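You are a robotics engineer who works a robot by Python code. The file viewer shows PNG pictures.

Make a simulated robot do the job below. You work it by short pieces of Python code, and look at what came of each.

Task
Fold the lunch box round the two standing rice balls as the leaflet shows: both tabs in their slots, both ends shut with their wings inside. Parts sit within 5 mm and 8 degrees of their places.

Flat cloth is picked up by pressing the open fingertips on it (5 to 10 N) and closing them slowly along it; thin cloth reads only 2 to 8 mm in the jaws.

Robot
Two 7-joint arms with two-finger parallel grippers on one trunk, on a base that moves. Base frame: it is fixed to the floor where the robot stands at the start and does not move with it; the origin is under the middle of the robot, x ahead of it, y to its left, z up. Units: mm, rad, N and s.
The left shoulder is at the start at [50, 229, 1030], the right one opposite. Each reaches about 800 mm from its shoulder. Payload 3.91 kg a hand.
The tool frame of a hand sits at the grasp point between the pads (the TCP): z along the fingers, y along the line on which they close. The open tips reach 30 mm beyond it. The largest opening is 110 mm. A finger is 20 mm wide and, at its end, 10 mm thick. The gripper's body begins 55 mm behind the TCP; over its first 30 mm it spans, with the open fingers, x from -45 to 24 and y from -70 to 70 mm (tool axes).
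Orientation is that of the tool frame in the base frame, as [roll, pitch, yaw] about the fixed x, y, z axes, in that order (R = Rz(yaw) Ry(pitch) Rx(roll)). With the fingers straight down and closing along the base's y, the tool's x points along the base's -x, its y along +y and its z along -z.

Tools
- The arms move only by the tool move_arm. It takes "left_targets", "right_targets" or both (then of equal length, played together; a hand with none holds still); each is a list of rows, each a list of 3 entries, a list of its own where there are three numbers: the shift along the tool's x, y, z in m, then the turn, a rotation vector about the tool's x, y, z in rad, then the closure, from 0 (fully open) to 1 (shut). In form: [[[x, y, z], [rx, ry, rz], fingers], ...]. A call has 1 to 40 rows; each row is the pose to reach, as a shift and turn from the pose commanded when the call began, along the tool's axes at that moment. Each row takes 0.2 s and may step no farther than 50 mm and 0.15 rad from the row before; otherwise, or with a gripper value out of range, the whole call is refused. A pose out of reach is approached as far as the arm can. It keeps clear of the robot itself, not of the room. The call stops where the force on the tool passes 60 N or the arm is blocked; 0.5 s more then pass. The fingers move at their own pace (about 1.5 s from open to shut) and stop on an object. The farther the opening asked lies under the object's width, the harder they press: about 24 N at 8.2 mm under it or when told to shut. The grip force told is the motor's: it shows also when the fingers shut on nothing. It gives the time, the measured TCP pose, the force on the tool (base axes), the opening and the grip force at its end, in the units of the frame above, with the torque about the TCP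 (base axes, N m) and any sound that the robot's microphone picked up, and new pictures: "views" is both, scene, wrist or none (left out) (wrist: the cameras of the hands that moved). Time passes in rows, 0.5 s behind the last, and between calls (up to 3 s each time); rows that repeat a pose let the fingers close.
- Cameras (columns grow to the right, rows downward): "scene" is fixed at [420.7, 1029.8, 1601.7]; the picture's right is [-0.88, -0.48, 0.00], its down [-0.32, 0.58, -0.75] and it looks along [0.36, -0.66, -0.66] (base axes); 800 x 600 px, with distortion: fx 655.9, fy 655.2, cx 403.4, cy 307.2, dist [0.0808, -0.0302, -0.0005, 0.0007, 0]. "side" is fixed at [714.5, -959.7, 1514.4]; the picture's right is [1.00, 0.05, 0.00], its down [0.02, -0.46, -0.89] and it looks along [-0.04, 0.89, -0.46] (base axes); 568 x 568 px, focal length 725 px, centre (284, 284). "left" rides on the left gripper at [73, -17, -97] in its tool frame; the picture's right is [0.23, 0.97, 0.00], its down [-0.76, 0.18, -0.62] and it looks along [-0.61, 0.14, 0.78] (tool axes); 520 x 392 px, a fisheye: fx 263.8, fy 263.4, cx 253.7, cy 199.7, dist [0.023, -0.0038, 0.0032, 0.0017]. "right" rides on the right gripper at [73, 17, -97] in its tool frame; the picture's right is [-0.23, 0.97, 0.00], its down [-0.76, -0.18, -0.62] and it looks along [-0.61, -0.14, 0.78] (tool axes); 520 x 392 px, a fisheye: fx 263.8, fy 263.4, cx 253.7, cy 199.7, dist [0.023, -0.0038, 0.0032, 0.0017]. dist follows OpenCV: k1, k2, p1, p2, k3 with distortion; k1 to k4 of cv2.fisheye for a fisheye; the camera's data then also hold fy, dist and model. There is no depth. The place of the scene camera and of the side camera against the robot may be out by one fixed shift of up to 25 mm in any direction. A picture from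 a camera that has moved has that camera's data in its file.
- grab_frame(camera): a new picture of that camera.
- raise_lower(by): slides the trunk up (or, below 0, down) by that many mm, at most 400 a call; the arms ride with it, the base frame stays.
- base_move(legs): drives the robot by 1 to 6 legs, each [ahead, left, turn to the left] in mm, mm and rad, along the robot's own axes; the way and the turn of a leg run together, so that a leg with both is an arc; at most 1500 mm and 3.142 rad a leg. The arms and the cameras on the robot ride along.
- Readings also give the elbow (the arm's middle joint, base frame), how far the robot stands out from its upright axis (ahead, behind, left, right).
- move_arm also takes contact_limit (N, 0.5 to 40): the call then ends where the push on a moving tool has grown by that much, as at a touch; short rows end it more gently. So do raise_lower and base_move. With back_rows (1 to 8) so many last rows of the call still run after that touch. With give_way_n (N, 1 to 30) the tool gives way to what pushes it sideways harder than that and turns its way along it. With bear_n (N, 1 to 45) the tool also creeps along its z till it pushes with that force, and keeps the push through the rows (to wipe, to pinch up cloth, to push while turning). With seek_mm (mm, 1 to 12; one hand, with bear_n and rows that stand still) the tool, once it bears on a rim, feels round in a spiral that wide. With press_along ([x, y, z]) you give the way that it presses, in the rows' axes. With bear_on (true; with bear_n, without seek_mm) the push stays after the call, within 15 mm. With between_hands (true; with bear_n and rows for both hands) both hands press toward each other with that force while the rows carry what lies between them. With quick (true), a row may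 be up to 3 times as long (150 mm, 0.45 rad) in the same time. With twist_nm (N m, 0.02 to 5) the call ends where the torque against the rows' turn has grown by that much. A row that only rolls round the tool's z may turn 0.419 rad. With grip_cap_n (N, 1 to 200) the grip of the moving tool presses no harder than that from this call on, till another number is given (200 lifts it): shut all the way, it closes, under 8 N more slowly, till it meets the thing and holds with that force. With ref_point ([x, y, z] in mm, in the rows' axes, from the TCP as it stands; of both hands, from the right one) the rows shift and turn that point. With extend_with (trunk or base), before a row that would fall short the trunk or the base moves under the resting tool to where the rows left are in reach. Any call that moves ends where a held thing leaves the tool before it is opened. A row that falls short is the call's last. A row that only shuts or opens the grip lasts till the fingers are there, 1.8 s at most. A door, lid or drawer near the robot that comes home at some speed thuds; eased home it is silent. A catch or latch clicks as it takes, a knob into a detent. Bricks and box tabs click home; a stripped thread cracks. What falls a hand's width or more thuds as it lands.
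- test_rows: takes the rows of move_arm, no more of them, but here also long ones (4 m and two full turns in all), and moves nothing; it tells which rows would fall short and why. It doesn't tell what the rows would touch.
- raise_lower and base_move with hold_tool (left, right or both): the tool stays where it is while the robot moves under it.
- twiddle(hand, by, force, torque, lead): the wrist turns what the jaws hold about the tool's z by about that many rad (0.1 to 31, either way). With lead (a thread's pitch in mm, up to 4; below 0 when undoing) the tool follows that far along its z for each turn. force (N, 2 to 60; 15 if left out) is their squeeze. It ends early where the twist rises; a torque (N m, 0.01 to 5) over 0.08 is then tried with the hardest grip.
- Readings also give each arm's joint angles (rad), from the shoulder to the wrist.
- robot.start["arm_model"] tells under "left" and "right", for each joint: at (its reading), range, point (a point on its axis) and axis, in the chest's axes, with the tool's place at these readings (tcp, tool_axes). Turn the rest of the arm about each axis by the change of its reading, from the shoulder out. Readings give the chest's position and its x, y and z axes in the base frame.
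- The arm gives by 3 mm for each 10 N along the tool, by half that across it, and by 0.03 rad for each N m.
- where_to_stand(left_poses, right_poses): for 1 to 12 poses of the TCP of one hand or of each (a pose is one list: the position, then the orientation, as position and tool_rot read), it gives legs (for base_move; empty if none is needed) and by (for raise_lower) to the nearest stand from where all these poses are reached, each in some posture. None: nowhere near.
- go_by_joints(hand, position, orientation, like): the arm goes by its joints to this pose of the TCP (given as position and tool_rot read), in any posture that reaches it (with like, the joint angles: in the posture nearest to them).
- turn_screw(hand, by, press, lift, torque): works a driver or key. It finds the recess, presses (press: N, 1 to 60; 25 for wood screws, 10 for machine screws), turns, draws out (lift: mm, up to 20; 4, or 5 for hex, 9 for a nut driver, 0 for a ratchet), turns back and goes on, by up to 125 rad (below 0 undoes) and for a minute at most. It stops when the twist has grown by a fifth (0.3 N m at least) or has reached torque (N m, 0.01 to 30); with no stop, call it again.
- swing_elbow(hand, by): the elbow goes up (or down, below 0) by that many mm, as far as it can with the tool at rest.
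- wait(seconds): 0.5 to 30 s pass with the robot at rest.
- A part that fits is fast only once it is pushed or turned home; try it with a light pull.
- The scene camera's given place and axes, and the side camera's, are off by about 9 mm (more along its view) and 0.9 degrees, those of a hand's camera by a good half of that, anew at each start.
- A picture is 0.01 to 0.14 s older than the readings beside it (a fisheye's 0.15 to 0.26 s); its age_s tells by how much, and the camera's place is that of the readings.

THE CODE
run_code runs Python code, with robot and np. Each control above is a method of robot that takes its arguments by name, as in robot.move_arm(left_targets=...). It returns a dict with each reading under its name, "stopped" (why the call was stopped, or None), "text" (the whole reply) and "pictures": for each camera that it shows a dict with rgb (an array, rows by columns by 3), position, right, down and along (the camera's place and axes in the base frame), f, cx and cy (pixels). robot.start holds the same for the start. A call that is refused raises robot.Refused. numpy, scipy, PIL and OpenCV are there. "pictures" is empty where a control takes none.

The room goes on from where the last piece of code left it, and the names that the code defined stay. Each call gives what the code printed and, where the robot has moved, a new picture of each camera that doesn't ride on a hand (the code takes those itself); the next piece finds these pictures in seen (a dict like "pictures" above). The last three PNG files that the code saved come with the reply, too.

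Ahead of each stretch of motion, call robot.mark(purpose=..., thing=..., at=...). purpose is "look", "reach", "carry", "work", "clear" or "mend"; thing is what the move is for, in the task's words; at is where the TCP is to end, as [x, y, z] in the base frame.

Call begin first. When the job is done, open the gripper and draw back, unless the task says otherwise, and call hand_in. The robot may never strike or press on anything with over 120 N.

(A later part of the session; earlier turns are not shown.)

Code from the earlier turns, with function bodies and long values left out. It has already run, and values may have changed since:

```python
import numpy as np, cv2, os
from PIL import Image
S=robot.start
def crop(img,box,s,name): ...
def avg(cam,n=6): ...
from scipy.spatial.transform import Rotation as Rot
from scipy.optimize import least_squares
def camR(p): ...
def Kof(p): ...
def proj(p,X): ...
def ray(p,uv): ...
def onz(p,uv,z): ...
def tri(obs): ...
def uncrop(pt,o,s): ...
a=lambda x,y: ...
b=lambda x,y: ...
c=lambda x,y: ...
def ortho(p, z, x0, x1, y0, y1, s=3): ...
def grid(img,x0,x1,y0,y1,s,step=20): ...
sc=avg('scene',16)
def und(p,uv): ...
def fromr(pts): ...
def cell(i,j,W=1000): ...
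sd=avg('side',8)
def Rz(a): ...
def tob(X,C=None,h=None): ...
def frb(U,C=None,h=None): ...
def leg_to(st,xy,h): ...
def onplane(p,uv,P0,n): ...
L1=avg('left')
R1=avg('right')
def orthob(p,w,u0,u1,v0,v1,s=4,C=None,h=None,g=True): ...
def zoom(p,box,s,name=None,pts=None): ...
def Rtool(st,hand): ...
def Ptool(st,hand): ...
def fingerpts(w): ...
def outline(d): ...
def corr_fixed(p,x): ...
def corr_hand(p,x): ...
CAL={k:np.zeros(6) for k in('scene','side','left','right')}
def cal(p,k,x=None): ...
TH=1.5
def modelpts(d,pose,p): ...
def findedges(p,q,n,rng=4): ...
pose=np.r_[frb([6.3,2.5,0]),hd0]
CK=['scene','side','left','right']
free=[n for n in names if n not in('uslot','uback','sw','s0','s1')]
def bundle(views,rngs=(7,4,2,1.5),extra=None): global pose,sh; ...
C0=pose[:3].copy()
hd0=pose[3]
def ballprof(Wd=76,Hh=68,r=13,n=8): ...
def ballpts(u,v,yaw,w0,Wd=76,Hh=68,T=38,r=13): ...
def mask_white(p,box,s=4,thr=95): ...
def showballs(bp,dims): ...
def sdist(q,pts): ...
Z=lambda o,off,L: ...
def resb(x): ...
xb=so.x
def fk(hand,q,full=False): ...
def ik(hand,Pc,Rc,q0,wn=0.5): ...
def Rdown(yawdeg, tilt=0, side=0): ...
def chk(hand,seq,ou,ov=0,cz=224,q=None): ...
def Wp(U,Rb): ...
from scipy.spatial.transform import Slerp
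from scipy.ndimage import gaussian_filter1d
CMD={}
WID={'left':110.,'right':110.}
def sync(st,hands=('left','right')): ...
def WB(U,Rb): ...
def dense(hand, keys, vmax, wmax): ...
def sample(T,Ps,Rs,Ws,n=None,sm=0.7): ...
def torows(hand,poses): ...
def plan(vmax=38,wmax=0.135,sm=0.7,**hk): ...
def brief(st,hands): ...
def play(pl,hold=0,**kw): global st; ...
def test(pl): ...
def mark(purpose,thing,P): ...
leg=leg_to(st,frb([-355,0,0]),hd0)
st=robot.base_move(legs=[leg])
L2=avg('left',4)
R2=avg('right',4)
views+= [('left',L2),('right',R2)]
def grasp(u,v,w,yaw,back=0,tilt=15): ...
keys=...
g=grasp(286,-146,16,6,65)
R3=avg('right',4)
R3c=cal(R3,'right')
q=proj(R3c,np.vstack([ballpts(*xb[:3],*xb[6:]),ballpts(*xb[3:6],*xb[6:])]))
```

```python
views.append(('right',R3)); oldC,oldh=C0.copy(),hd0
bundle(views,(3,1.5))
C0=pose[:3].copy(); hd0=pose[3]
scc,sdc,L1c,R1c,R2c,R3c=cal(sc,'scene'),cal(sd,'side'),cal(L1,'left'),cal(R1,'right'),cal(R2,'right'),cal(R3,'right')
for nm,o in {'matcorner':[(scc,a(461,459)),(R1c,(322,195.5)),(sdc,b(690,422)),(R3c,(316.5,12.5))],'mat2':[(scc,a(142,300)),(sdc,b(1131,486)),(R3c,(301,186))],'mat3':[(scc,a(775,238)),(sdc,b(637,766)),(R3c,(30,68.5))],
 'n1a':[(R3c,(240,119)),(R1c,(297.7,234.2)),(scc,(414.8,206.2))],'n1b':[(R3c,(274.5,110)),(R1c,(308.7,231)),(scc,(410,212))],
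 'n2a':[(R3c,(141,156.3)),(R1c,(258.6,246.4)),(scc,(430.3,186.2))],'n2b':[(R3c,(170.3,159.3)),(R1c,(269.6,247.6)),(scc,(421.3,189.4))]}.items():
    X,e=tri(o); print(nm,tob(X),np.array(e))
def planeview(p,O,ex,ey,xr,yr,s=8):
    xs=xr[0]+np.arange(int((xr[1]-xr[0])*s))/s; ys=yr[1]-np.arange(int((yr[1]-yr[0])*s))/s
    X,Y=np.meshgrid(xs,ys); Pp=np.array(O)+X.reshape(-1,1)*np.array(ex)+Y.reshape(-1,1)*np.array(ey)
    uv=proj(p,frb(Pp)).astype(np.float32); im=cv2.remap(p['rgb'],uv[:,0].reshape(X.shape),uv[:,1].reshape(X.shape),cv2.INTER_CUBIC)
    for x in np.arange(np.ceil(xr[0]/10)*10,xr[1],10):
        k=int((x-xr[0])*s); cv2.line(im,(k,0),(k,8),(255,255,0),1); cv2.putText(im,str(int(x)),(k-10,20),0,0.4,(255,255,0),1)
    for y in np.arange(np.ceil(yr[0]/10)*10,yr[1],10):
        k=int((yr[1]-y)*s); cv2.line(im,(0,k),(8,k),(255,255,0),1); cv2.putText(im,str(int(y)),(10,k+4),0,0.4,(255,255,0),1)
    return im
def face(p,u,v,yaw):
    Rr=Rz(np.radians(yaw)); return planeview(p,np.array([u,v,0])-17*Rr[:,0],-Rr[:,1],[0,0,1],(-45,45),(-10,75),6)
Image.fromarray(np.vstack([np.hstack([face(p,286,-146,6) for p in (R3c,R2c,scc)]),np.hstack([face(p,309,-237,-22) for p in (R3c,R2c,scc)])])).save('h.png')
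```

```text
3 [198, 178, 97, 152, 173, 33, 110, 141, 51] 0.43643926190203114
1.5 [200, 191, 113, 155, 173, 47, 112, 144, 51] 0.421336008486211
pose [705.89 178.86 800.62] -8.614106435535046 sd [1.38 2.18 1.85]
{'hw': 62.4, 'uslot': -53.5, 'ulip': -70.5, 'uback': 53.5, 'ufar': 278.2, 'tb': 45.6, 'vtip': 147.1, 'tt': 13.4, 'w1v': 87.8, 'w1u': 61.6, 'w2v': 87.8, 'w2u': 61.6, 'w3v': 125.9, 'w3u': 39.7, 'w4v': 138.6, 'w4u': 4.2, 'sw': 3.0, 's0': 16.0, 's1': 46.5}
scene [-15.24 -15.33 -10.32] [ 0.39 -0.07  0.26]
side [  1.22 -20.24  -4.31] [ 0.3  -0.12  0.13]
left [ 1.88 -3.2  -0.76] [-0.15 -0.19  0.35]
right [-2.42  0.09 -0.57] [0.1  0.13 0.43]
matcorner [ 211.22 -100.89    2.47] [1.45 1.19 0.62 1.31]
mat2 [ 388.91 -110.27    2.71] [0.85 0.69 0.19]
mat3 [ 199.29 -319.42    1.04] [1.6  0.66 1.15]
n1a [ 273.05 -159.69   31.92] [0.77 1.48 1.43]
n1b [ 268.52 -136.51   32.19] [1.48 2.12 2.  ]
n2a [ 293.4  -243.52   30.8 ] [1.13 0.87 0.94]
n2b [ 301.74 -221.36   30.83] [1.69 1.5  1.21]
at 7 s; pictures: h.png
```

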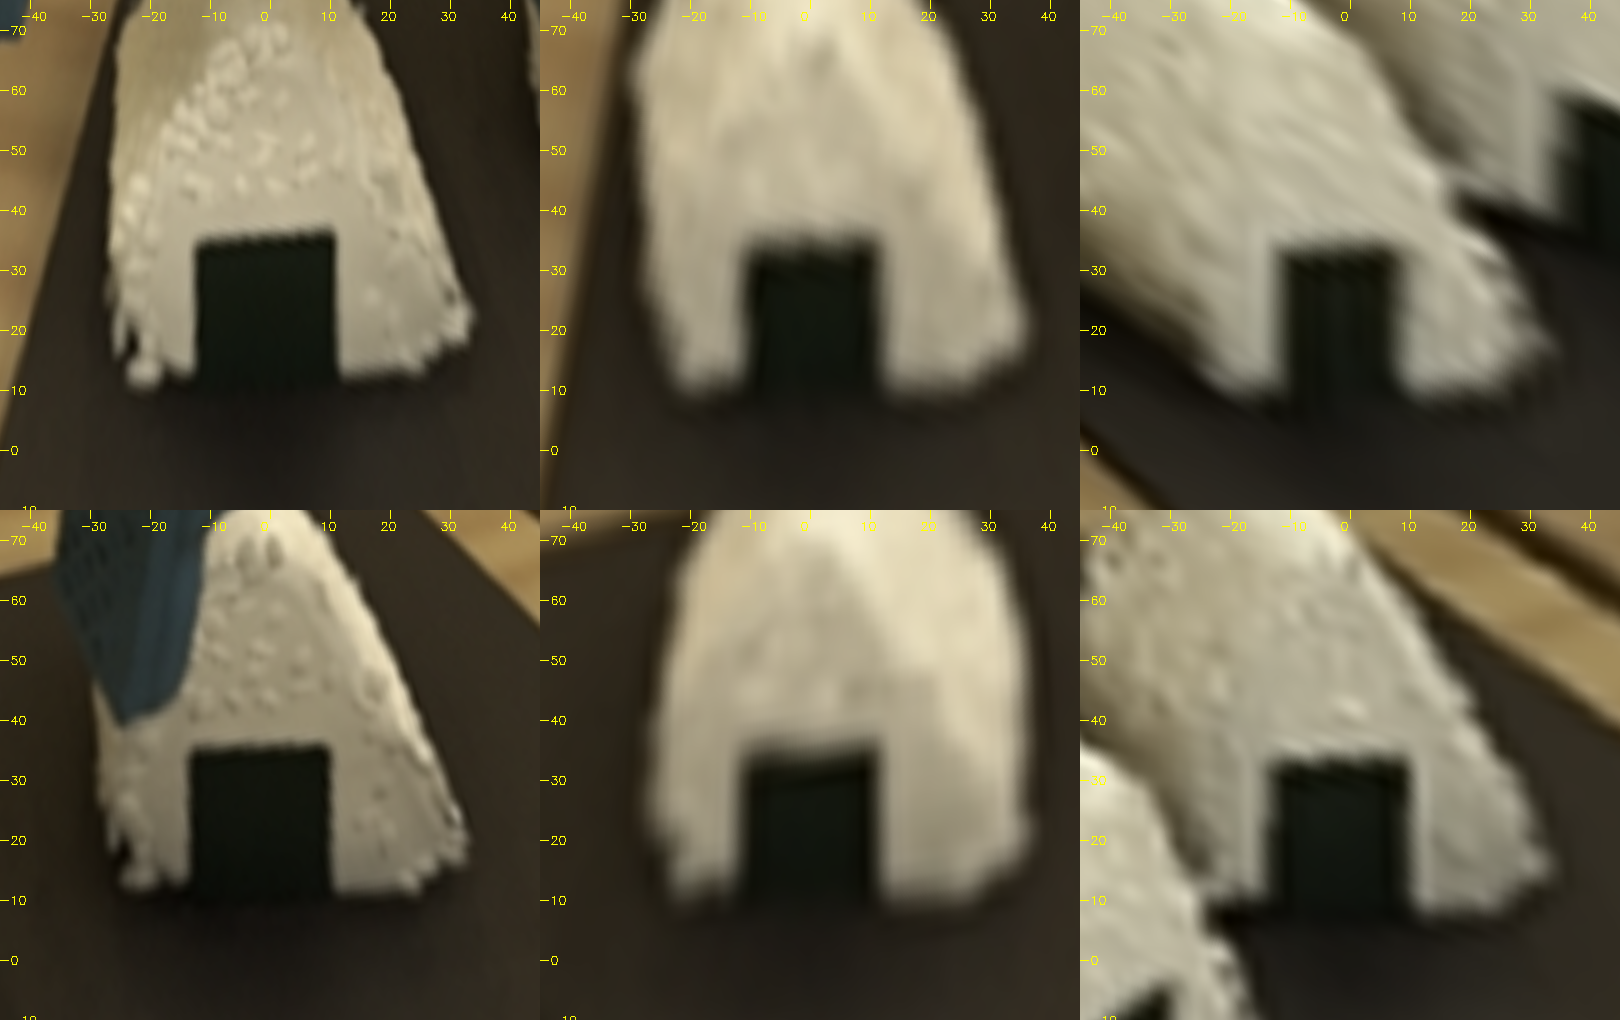

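```python
sh=dict(hw=62.1,uslot=-53.5,ulip=-69.6,uback=53.5,ufar=276.,tb=53.5,vtip=146.1,tt=5.5,w1v=72.5,w1u=47,w2v=87.2,w2u=61,w3v=125.2,w3u=39.2,w4v=135.,w4u=11,sw=3,s0=16,s1=46.5); shp=dict(sh)
pose=np.r_[oldC,oldh]
CAL['scene']=np.r_[-5.5,-17.8,-14.5,np.radians([.22,-.04,-.09])]; CAL['side']=np.r_[-5.3,-10.7,-7.6,np.radians([.4,-.15,-.26])]; CAL['left']=np.zeros(6); CAL['right']=np.zeros(6)
VN={}
def calv(p,k,x=None,nz=None):
    x=CAL[k] if x is None else x
    if k in('scene','side'): return corr_fixed(p,x)
    nz=VN.get(id(p),np.zeros(6)) if nz is None else nz
    return corr_hand(p,x+nz)
feats=[[(sc,a(461,459)),(R1,(322,195.5)),(sd,b(690,422)),(R3,(316.5,12.5))],[(sc,a(142,300)),(sd,b(1131,486)),(R3,(301,186)),(R1,(321.7,254.5))],[(sc,a(775,238)),(sd,b(637,766)),(R3,(30,68.5)),(R1,(210.3,209.8))],
[(R3,(240,119)),(R1,(297.7,234.2)),(sc,(414.8,206.2))],[(R3,(274.5,110)),(R1,(308.7,231)),(sc,(410,212))],[(R3,(141,156.3)),(R1,(258.6,246.4)),(sc,(430.3,186.2))],[(R3,(170.3,159.3)),(R1,(269.6,247.6)),(sc,(421.3,189.4))]]
def bundle2(views,rngs=(4,2,1.5),zt=None):
    global pose
    hv=[i for i,(k,p) in enumerate(views) if k in('left','right')]; nf=len(free)
    for rng in rngs:
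        obs=[]
        for k,p in views:
            pc=calv(p,k); q,n=modelpts(sh,pose,pc); obs.append(findedges(pc,q,n,rng))
        def res(x):
            ps=x[:4]; d=dict(sh); d.update(zip(free,x[28:28+nf])); r=[]; cams={}
            for i,((k,p),o) in enumerate(zip(views,obs)):
                j=CK.index(k); nz=x[28+nf+6*hv.index(i):][:6] if i in hv else None
                pc=calv(p,k,x[4+6*j:10+6*j],nz); cams[id(p)]=pc; q,n=modelpts(d,ps,pc); e=((o-q)*n).sum(1); r.append(e[~np.isnan(e)]/0.5)
            ne=sum(map(len,r))
            for f in feats:
                X,_=tri([(cams[id(p)],uv) for p,uv in f]); r+= [(proj(cams[id(p)],X)[0]-uv)/0.5 for p,uv in f]
            for j,k in enumerate(CK):
                s=np.array([12,12,12,.012,.012,.012]) if j<2 else np.array([2,2,2,.005,.005,.005]); r.append(x[4+6*j:10+6*j]/s)
            r.append(x[28+nf:]/np.tile([.8,.8,.8,.002,.002,.002],len(hv))); r.append((x[28:28+nf]-[shp[n] for n in free])/1.0)
            if zt: r.append([(x[2]-zt)/0.2])
            res.ne=ne; return np.concatenate(r)
        x0=np.r_[pose,np.concatenate([CAL[k] for k in CK]),[sh[n] for n in free],np.concatenate([VN.get(id(views[i][1]),np.zeros(6)) for i in hv])]
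        so=least_squares(res,x0,loss='soft_l1',f_scale=2,x_scale='jac',max_nfev=15); x=so.x
        pose=x[:4]; sh.update(zip(free,x[28:28+nf]))
        for j,k in enumerate(CK): CAL[k]=x[4+6*j:10+6*j]
        for m,i in enumerate(hv): VN[id(views[i][1])]=x[28+nf+6*m:][:6]
        print(rng,[int((~np.isnan(o[:,0])).sum()) for o in obs],np.std(so.fun[:res.ne])*0.5)
    cov=np.linalg.inv(so.jac.T@so.jac); print('pose',pose[:3],np.degrees(pose[3]),'sd',np.sqrt(np.diag(cov))[:3])
    print({k:round(float(v),1) for k,v in sh.items()})
    for k in CK: print(k,CAL[k][:3],np.degrees(CAL[k][3:]))
    for i in hv: z=VN[id(views[i][1])]; print(' view',i,views[i][0],z[:3],np.degrees(z[3:]))
bundle2(views)
C0=pose[:3].copy(); hd0=pose[3]
kind={id(p):k for k,p in views}
for f in feats:
    X,e=tri([(calv(p,kind[id(p)]),uv) for p,uv in f]); print(tob(X),np.array(e))
```

```text
4 [186, 165, 95, 152, 160, 33, 107, 139, 51] 0.24464223497745916
2 [200, 185, 111, 155, 173, 41, 111, 145, 52] 0.2040553015469309
1.5 [201, 188, 112, 156, 173, 49, 111, 146, 52] 0.19726683169242534
pose [709.06 180.7  802.43] -8.84273454164207 sd [1.49 1.56 1.66]
{'hw': 62.3, 'uslot': -53.5, 'ulip': -69.9, 'uback': 53.5, 'ufar': 276.6, 'tb': 53.8, 'vtip': 146.6, 'tt': 5.1, 'w1v': 72.8, 'w1u': 47.3, 'w2v': 87.5, 'w2u': 61.2, 'w3v': 125.8, 'w3u': 39.3, 'w4v': 135.8, 'w4u': 11.0, 'sw': 3.0, 's0': 16.0, 's1': 46.5}
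scene [ -7.21 -14.18 -16.  ] [ 0.17 -0.06  0.07]
side [ -2.09 -13.6  -10.18] [ 0.47 -0.18 -0.16]
left [ 1.77  1.17 -1.01] [-0.09 -0.28  0.04]
right [-0.34  0.9   0.18] [0.15 0.14 0.16]
 view 2 left [-0.05 -0.24 -0.1 ] [-0.05 -0.02  0.04]
 view 3 left [0.68 0.86 0.59] [ 0.04 -0.07 -0.05]
 view 4 right [1.82 0.07 2.48] [-0.09 -0.03  0.01]
 view 5 right [-0.14  0.4   0.07] [ 0.06  0.04 -0.03]
 view 6 left [-0.32 -0.35 -0.66] [-0.    0.05  0.02]
 view 7 right [-0.33 -0.46 -0.41] [ 0.04 -0.04  0.13]
 view 8 right [-0.91  0.12 -1.26] [ 0.02  0.05 -0.06]
[ 209.87 -100.27    2.35] [0.76 0.42 0.38 0.67]
[ 386.95 -110.17    2.7 ] [0.4  0.33 0.13 0.18]
[ 198.04 -318.2     1.23] [0.52 0.11 0.38 0.25]
[ 271.26 -158.75   31.83] [0.22 0.71 0.63]
[ 266.92 -135.72   31.91] [0.62 1.21 1.25]
[ 290.41 -241.29   31.81] [0.07 0.25 0.31]
[ 299.13 -219.65   31.4 ] [0.56 0.4  0.2 ]
at 7 s; pictures: none, as the robot has not moved
```

```python
B1=(286.3,-144.5,17.5,10); B2=(311,-237.5,17.5,-22)
g=grasp(*B1); mark('reach','first rice ball',g[0])
pl=plan(vmax=25,right=[(*grasp(*B1,45),78),(*g,76)])
pl['right']+=[(*g,76),(*g,40)]
play(pl,hold=2,grip_cap_n=10)
R4=avg('right',3); zoom(cal(R4,'right'),(0,0,520,300),3,'h.png')
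```

```text
t=9.7 stopped=None
 right: box [ 280.19 -144.55   39.47] err [ 0.01  1.03 -1.21] rot [ 0.13  0.1  -0.08] F [ 0.42  0.57 -0.3 ] w 59.9 g 8.4 q [ 1.65  0.38 -1.74  1.08 -1.58  1.26 -2.6 ]
 # left_mean force: [0.06, 0.17, -0.11]
 # right_mean force: [-0.05, -0.18, 0.08]
 # right joints allow a turn about the tool's z of: [5.585, -0.349]
at 10 s; pictures: scene, side, h.png
```

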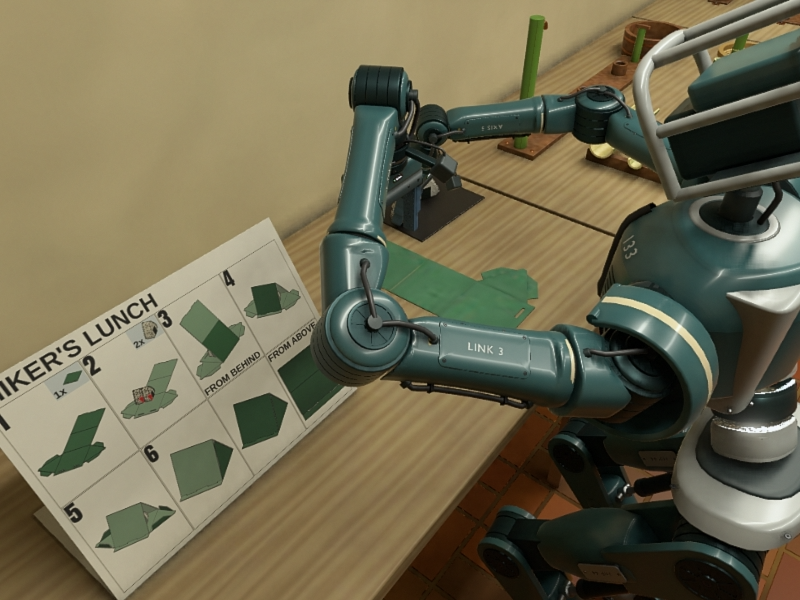

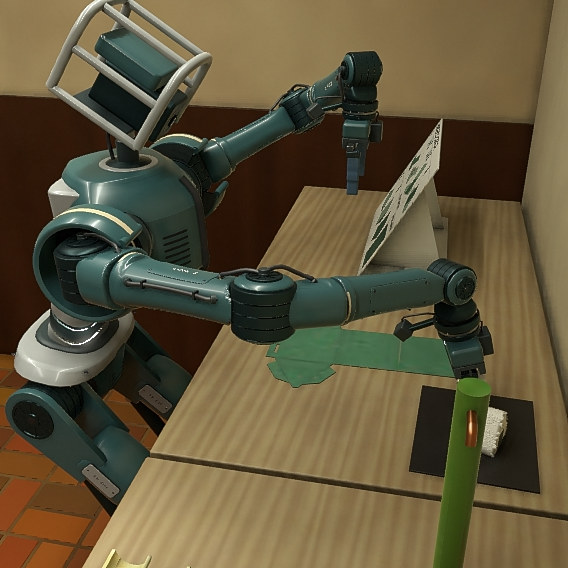

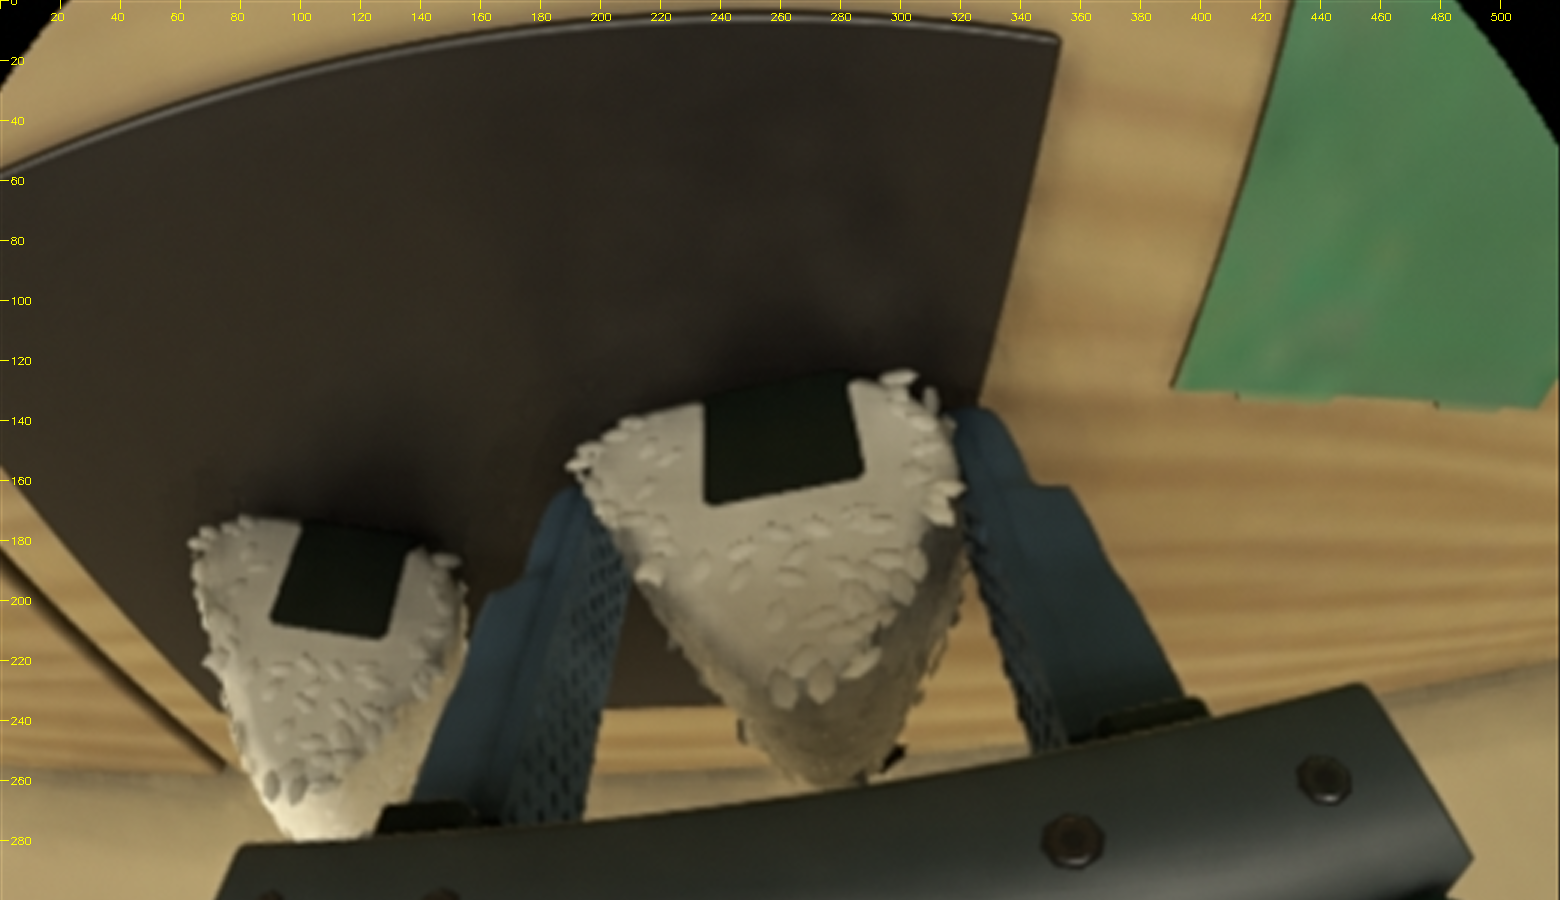

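```python
st_g1=st; views.append(('right',R4))
mark('carry','first rice ball',grasp(0,-22,13,-90)[0])
play(plan(vmax=32,right=[(*grasp(280,-143,62,10),40,0.6),(*grasp(60,-40,62,-72),40),(*grasp(0,-22,28,-90),40,0.7)]),hold=1)
R5=avg('right',4); zoom(cal(R5,'right'),(0,0,520,300),3,'h.png')
```

```text
t=13.8 stopped=None
 right: box [ -0.05 -14.38  51.17] err [-0.05  1.41 -0.01] rot [ 0.18  0.33 -0.09] F [ 0.49  0.78 -1.1 ] w 59.9 g 9.3 q [ 1.81  0.16 -1.79  1.83 -1.36  1.59  0.04]
 # right joints allow a turn about the tool's z of: [3.491, -2.967]
at 14 s; pictures: scene, side, h.png
```

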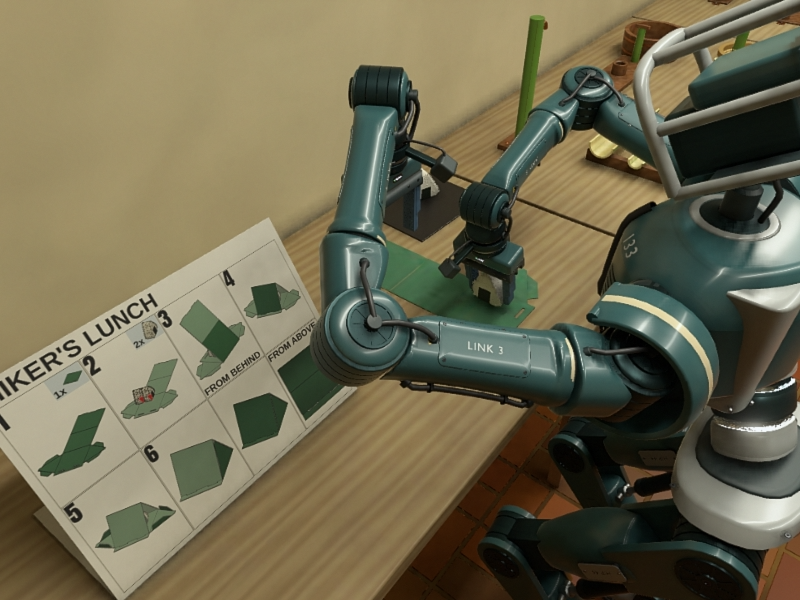

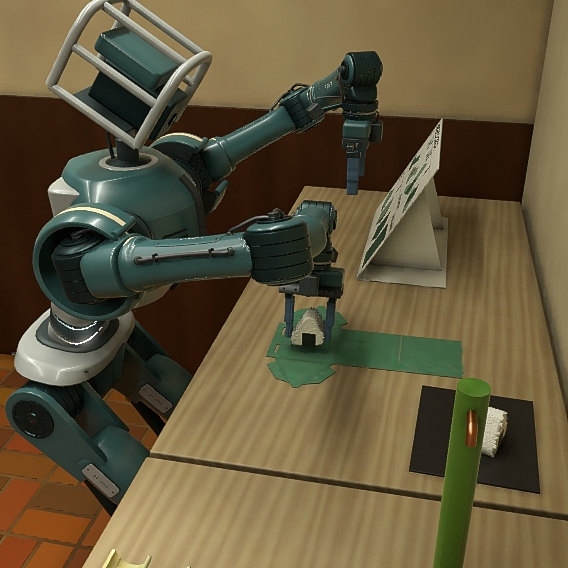

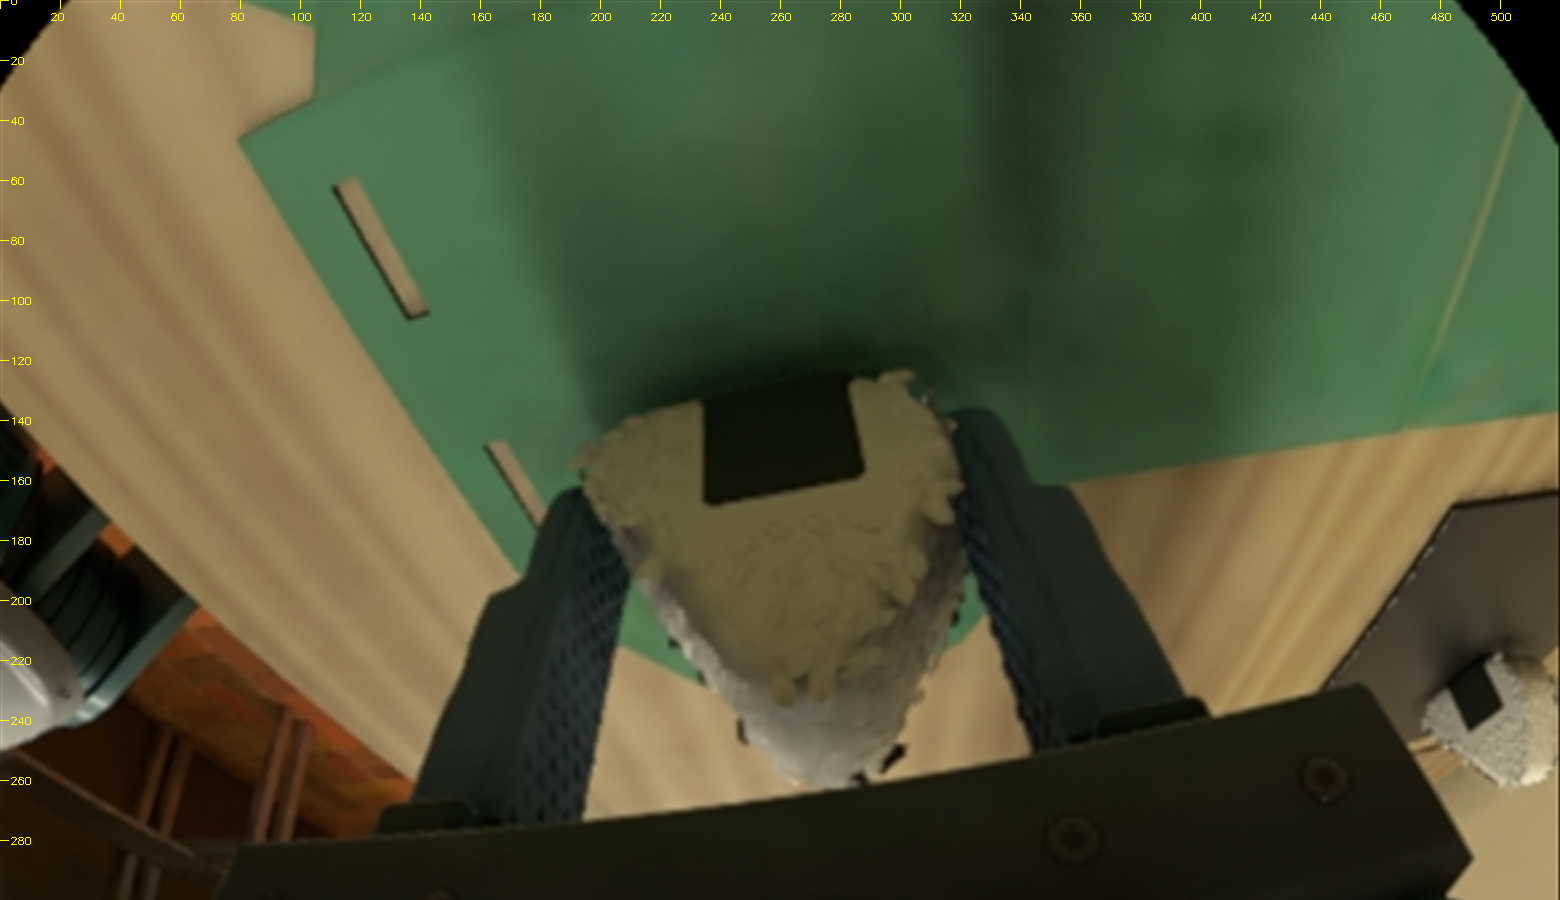

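```python
views.append(('right',R5))
feats[5].append((R4,(90.5,207.5))); feats[6].append((R4,(128.7,213))); feats[0].append((R4,(353.5,13)))
bundle2(views,(5,2,1.5))
C0=pose[:3].copy(); hd0=pose[3]
R5c=calv(R5,'right'); sd5=calv(avg('side',4),'side'); sc5=calv(avg('scene',4),'scene')
print('tcp',tob(Ptool(st,'right')))
kind={id(p):k for k,p in views}
FP=[tri([(calv(p,kind[id(p)]),uv) for p,uv in f])[0] for f in feats]; print(tob(FP))
im=orthob(R5c,TH,-90,180,-90,90,5)
Image.fromarray(im).save('o1.png')
Image.fromarray(np.hstack([zoom(sd5,(270,290,350,370),10),zoom(sc5,(455,255,535,335),10)])).save('o2.png')
```

```text
5 [180, 161, 96, 145, 162, 35, 107, 140, 51, 38, 59] 0.28564000589024763
2 [200, 184, 111, 156, 173, 42, 111, 145, 51, 39, 59] 0.2256406488859756
1.5 [201, 188, 112, 156, 173, 48, 111, 146, 52, 39, 59] 0.2160631447185243
pose [709.96 181.25 802.68] -8.843999567190233 sd [0.71 0.73 1.65]
{'hw': 62.4, 'uslot': -53.5, 'ulip': -69.9, 'uback': 53.5, 'ufar': 276.8, 'tb': 53.7, 'vtip': 146.8, 'tt': 5.1, 'w1v': 72.8, 'w1u': 47.2, 'w2v': 87.5, 'w2u': 61.3, 'w3v': 125.9, 'w3u': 39.3, 'w4v': 136.0, 'w4u': 11.0, 'sw': 3.0, 's0': 16.0, 's1': 46.5}
scene [ -6.78 -12.64 -15.94] [ 0.13 -0.06  0.08]
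side [ -1.01 -13.92  -9.67] [ 0.47 -0.18 -0.14]
left [ 2.45  2.12 -0.9 ] [-0.09 -0.26  0.04]
right [-0.65  1.45  0.62] [0.16 0.02 0.17]
 view 2 left [-0.11 -0.25 -0.18] [-0.06 -0.01  0.03]
 view 3 left [0.74 0.94 0.67] [ 0.04 -0.08 -0.05]
 view 4 right [2.35 0.22 2.2 ] [-0.09  0.02 -0.01]
 view 5 right [-0.09  0.44  0.27] [ 0.05  0.07 -0.06]
 view 6 left [-0.24 -0.27 -0.63] [0.   0.05 0.02]
 view 7 right [-0.14 -0.42 -0.45] [ 0.03 -0.02  0.06]
 view 8 right [-0.14  0.34 -1.13] [ 0.03  0.09 -0.06]
 view 9 right [-1.18 -0.74 -0.07] [ 0.01 -0.02 -0.05]
 view 10 right [-0.11  0.33 -0.04] [-0.02 -0.15  0.18]
tcp [ -0.86 -15.06  50.92]
[[ 209.99 -100.25    2.44]
 [ 387.22 -110.11    2.79]
 [ 198.33 -318.37    1.25]
 [ 271.46 -158.8    31.95]
 [ 267.13 -135.78   32.  ]
 [ 290.52 -241.2    32.22]
 [ 299.31 -219.53   31.69]]
at 14 s; pictures: o1.png, o2.png
```

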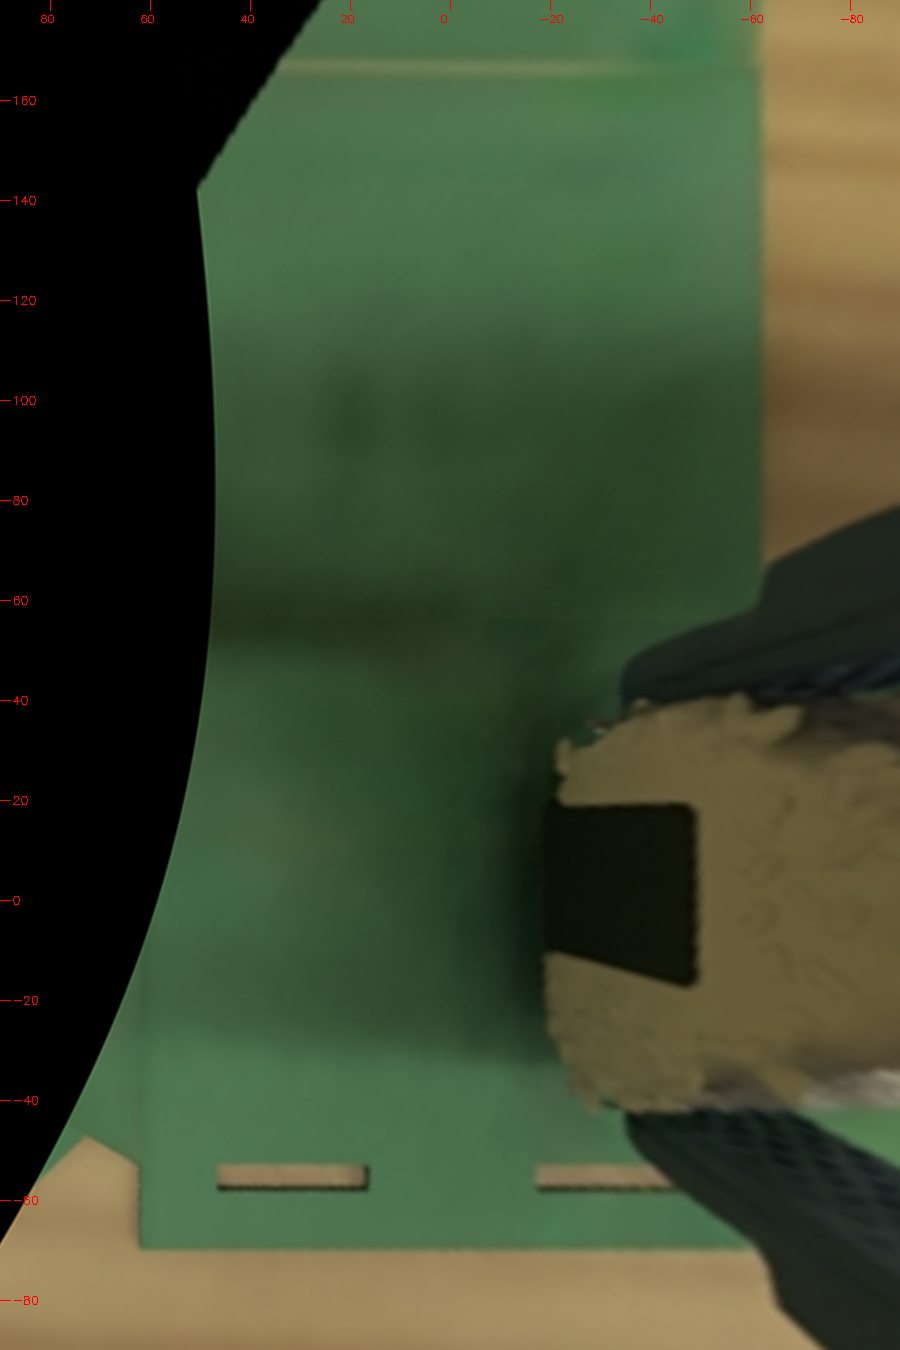

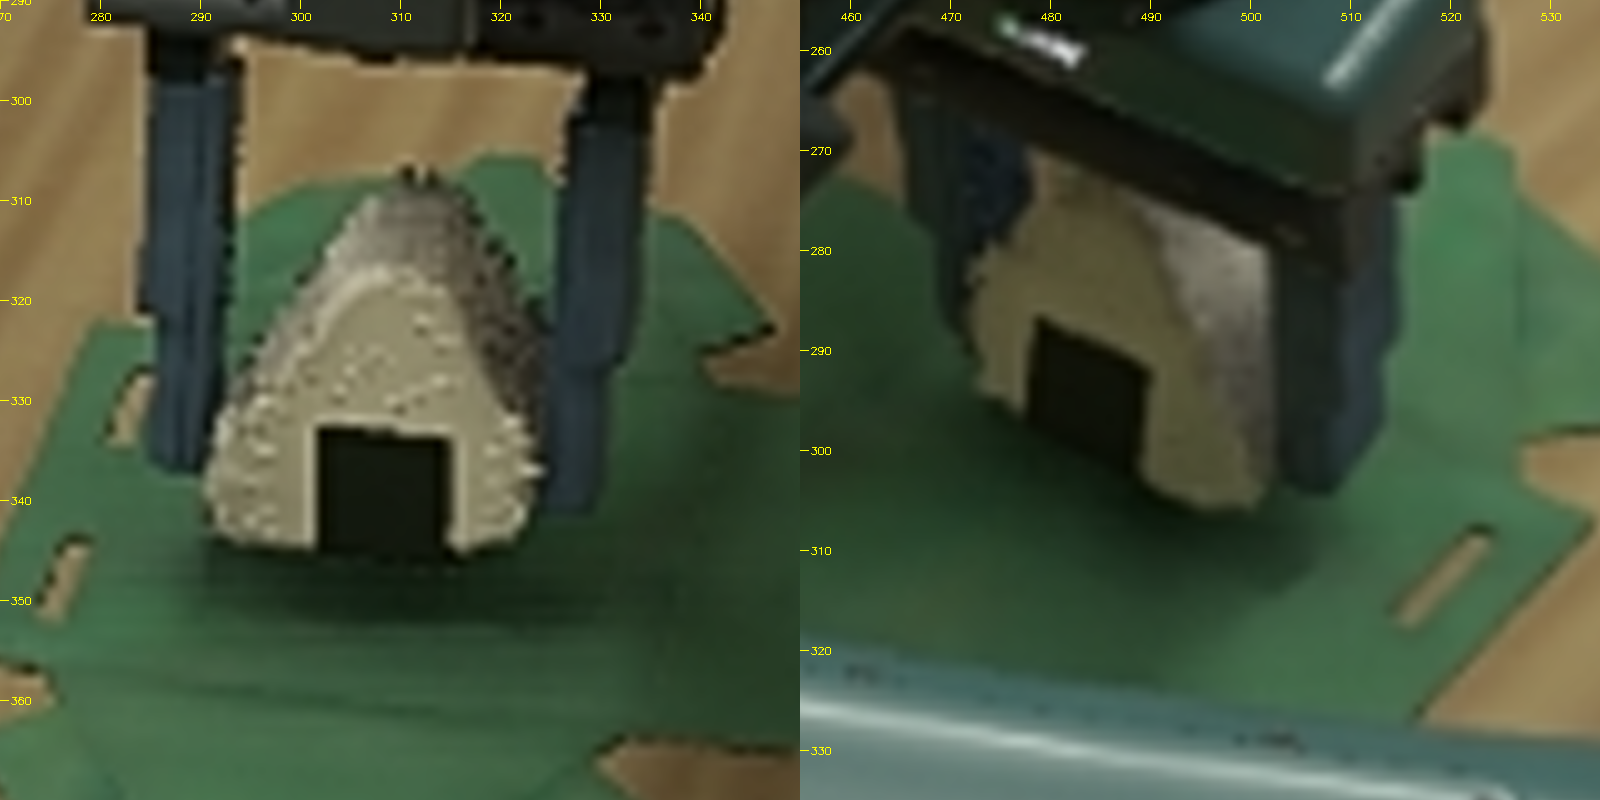

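```python
def totool(X,s,h): return (np.array(X)-Ptool(s,h))@Rtool(s,h)
def fromtool(X,s,h): return np.array(X)@Rtool(s,h).T+Ptool(s,h)
n=tob(fromtool(totool(FP[3:5],st_g1,'right'),st,'right')); print('front nori by pickup',n)
for uv,uv2 in (((234.5,168),(489.8,292.2)),((288,158.3),(478.7,286.5))):
    X,e=tri([(R5c,uv),(sc5,uv2)]); print('tri',tob(X),e, 'hand only',tob(onz(R5c,[uv],C0[2]+n[0,2])))
print('rear',tob(onz(sd5,[(301.7,332.5),(315,333.6)],C0[2]+n[0,2])))
```

```text
front nori by pickup [[-12.86  -4.86  43.7 ]
 [ 10.56  -4.59  43.73]]
tri [-6.32 -6.58 41.95] [np.float64(0.8512234068916837), np.float64(0.8512234068914823)] hand only [[-6.05 -6.03 43.7 ]]
tri [18.36 -9.25 40.14] [np.float64(0.36182236432195836), np.float64(0.3618223643218354)] hand only [[18.27 -6.19 43.7 ]]
rear [[ -7.6  -38.86  43.7 ]
 [ 16.27 -37.81  43.7 ]]
at 14 s; pictures: none, as the robot has not moved
```

```python
def camtool(hand):
    # nominal camera in the tool frame
    p=dict(R5 if hand=='right' else L1); s=1 if hand=='right' else -1
    M=np.array([[-0.23*s,0.97,0],[-0.76,-0.18*s,-0.62],[-0.61,-0.14*s,0.78]])
    P0=S['pictures'][hand]; Rt=Rtool(S,hand)
    p['position']=np.array([73,17.*s,-97]); p['right'],p['down'],p['along']=camR(P0)@Rt
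    return p
print(totool(R5['position'],st,'right'), totool(R4['position'],st_g1,'right'), totool(S['pictures']['right']['position'],S,'right'),totool(S['pictures']['left']['position'],S,'left'))
print(camR(R5)@Rtool(st,'right')); print(camR(camtool('right')))
fobs={'right':[(110,-1,1,(160.5,171.25)),(110,-1,-1,(172.75,195.5)),(110,1,1,(358.75,130.5)),(110,1,-1,(359,160.5)),(79.7,-1,1,(184,165)),(79.7,-1,-1,(194.3,190.7)),(79.7,1,1,(331.3,135)),(79.7,1,-1,(334,165.7))],
'left':[(109.7,-1,1,(148.5,134.75)),(109.7,-1,-1,(148.25,163.75)),(109.7,1,1,(342.75,173.5)),(109.7,1,-1,(330.25,198.25))]}
for hand,ob in fobs.items():
  for nm,p in (('nominal',camtool(hand)),('cal',cal(camtool(hand),hand))):
    def r(x): return np.concatenate([proj(p,[[x[0]+sx*x[4],x[1]+sy*(w/2+x[3]),30+x[2]]])[0]-uv for w,sy,sx,uv in ob]+[[(x[4]-10)/1,x[3]/3]])
    so=least_squares(r,[0,0,0,0,10]); print(hand,nm,so.x,np.std(so.fun))
```

```text
[ 71.37  18.48 -95.65] [ 71.59  16.78 -96.39] [ 70.69  17.4  -95.99] [ 72.59 -16.   -95.66]
[[-0.23  0.97  0.  ]
 [-0.76 -0.18 -0.62]
 [-0.61 -0.14  0.78]]
[[-0.23  0.97  0.  ]
 [-0.76 -0.18 -0.62]
 [-0.61 -0.14  0.78]]
right nominal [ 0.04  2.7  -2.5   1.3   9.4 ] 0.3935778732567044
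right cal [-1.58  1.52 -3.12  1.3   9.42] 0.40928183796468615
left nominal [-2.87 -3.73 -1.93  0.8   9.48] 0.2169802305755495
left cal [-3.04 -0.42 -3.84  0.82  9.47] 0.26992729700644524
at 14 s; pictures: none, as the robot has not moved
```

```python
def off(hand,d): return CMD[hand][0]+Rz(hd0)@np.array(d,float)
Rr=CMD['right'][1]
mark('carry','first rice ball',off('right',(-3,0,-16)))
pl={'right':[(off('right',d),Rr,40) for d in [(-1.5,0,-4),(-3,0,-8),(-3,0,-11),(-3,0,-13),(-3,0,-15),(-3,0,-16.5),(-3,0,-18),(-3,0,-19.5),(-3,0,-21)]]}
play(pl,contact_limit=2.5)
R6=avg('right',3); zoom(cal(R6,'right'),(0,0,520,300),3,'h.png')
```

```text
t=15.4 stopped=stopped in row 6 (right hand): the force on the tool changed by as much as was asked; the commanded pose now lies on the row's line, as far along as the tool got
 right: box [ -4.76 -15.97  37.32] err [-0.96  0.5   7.39] rot [-0.07 -0.13 -0.14] F [ 0.22  0.54 -0.6 ] w 59.9 g 8.7 q [ 1.79  0.15 -1.81  1.84 -1.39  1.58  0.07]
 # right joints allow a turn about the tool's z of: [3.491, -2.967]
 # stopped in row 6 (right hand): the force on the tool changed by as much as was asked; the commanded pose now lies on the row's line, as far along as the tool got
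at 15 s; pictures: scene, side, h.png
```

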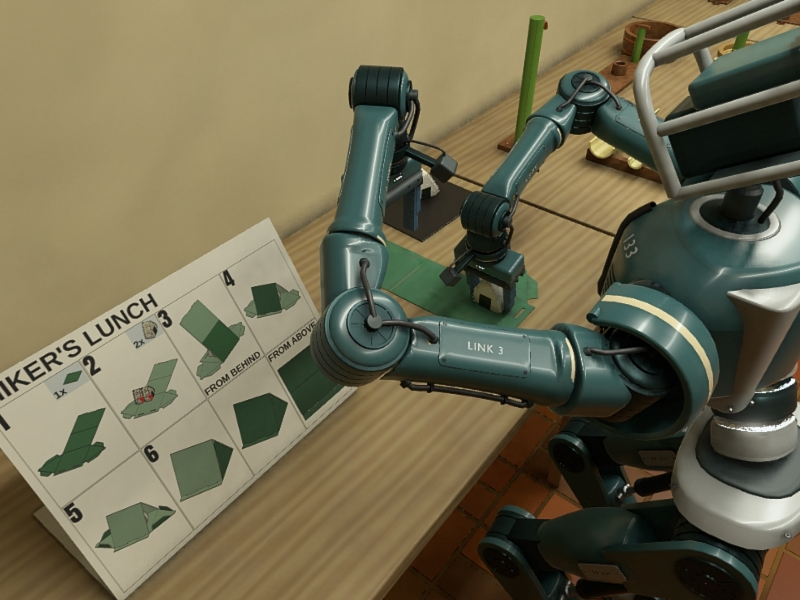

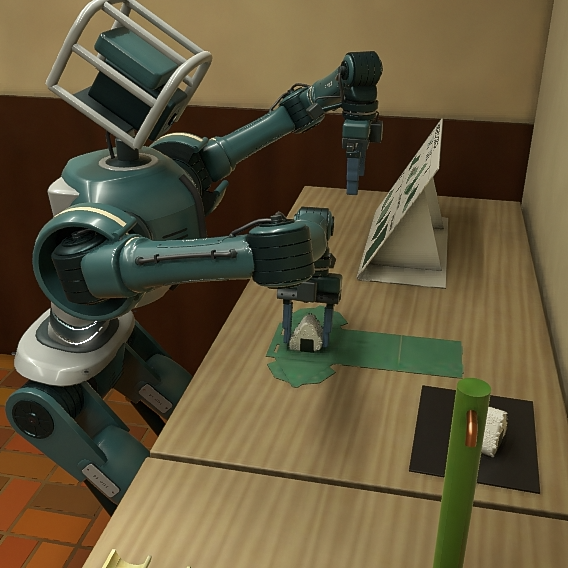

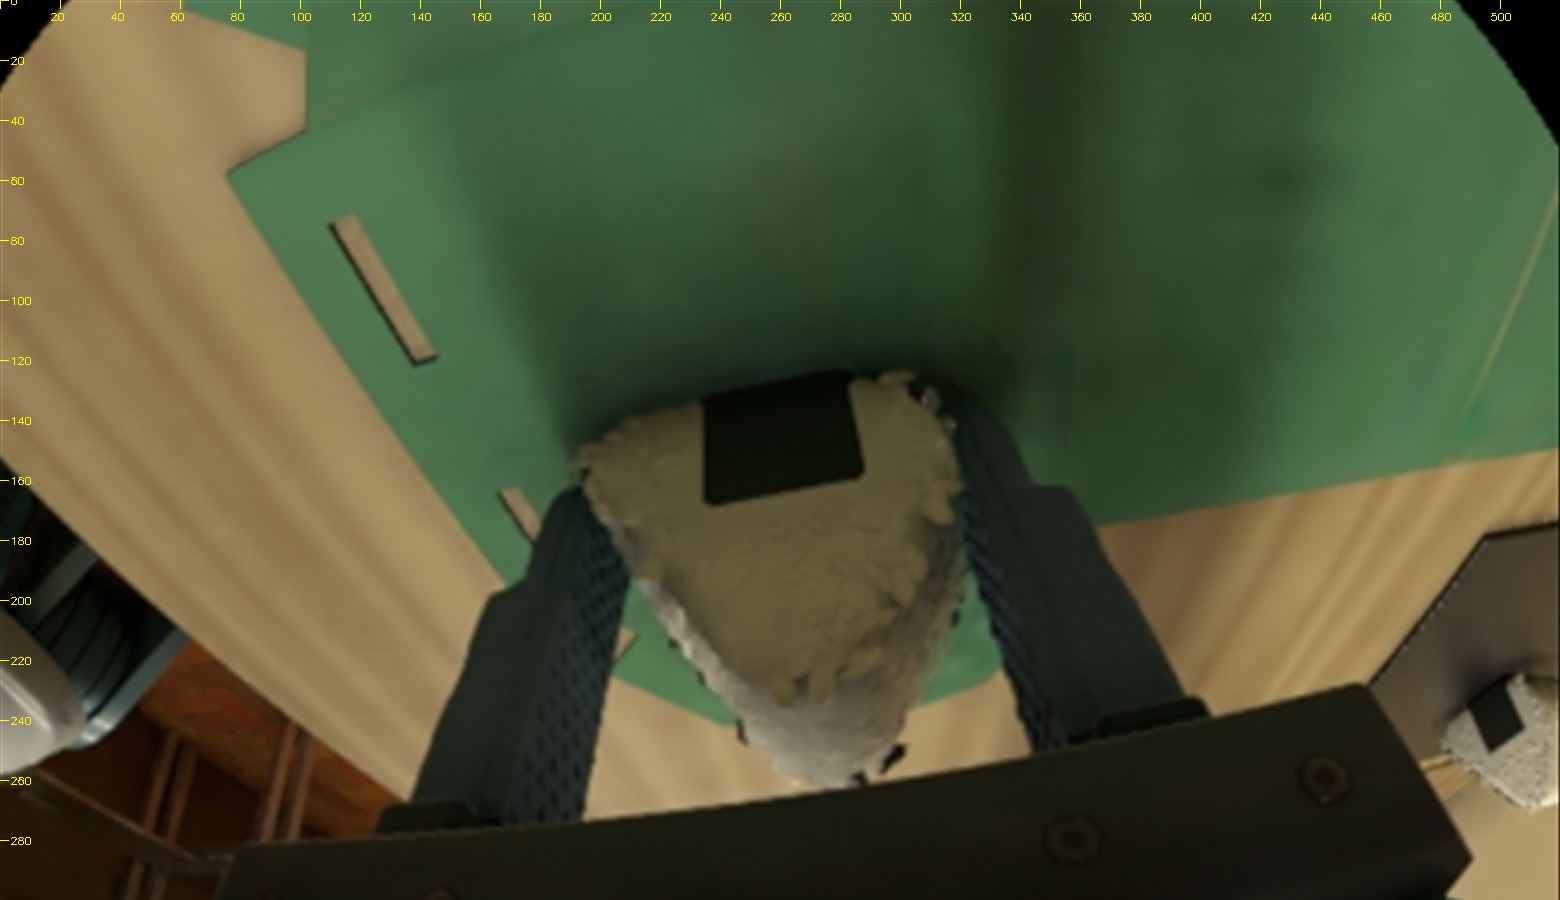

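```python
st_p1=st; P,Rr=CMD['right']
mark('clear','first rice ball',P-68*Rr[:,2])
WID['right']=62.
pl={'right':[(P,Rr,76)]*2}
WID['right']=76.
pl['right']+=plan(vmax=34,right=[(P-40*Rr[:,2],Rr,78,0.7),(P-40*Rr[:,2]+[0,0,38],Rr,80,0.8)])['right'][:-2]
B2=(309.5,-240,17,-22); g=grasp(*B2)
WID['right']=76.
full=plan(vmax=36,right=[(P-40*Rr[:,2],Rr,78,0.7),(P-40*Rr[:,2]+[0,0,42],Rr,80,0.8),(*grasp(*B2,75),80),(*grasp(*B2,55),80,0.6)])
mark('reach','second rice ball',g[0])
play({'right':[(P,Rr,76)]*2+full['right']})
R7=avg('right',3); R7c=cal(R7,'right')
print('nori',tob(onz(R7c,proj(R7c,FP[5:7]),FP[5][2])))
q=np.vstack([proj(R7c,FP[5:7]),proj(R7c,fingerpts(80)@g[1].T+g[0])])
zoom(R7c,(0,0,520,300),3,'h.png',pts=q)
```

```text
t=19.8 stopped=None
 right: box [ 291.33 -231.71   94.62] err [0.79 0.63 1.32] rot [0.15 0.28 0.24] F [ 0.   0.  -0.4] w 80.0 g 0.1 q [ 1.73  0.45 -1.73  0.99 -1.61  1.42 -2.21]
 # right joints allow a turn about the tool's z of: [5.236, -0.698]
nori [[ 290.52 -241.2    32.22]
 [ 298.98 -219.39   32.22]]
at 20 s; pictures: scene, side, h.png
```

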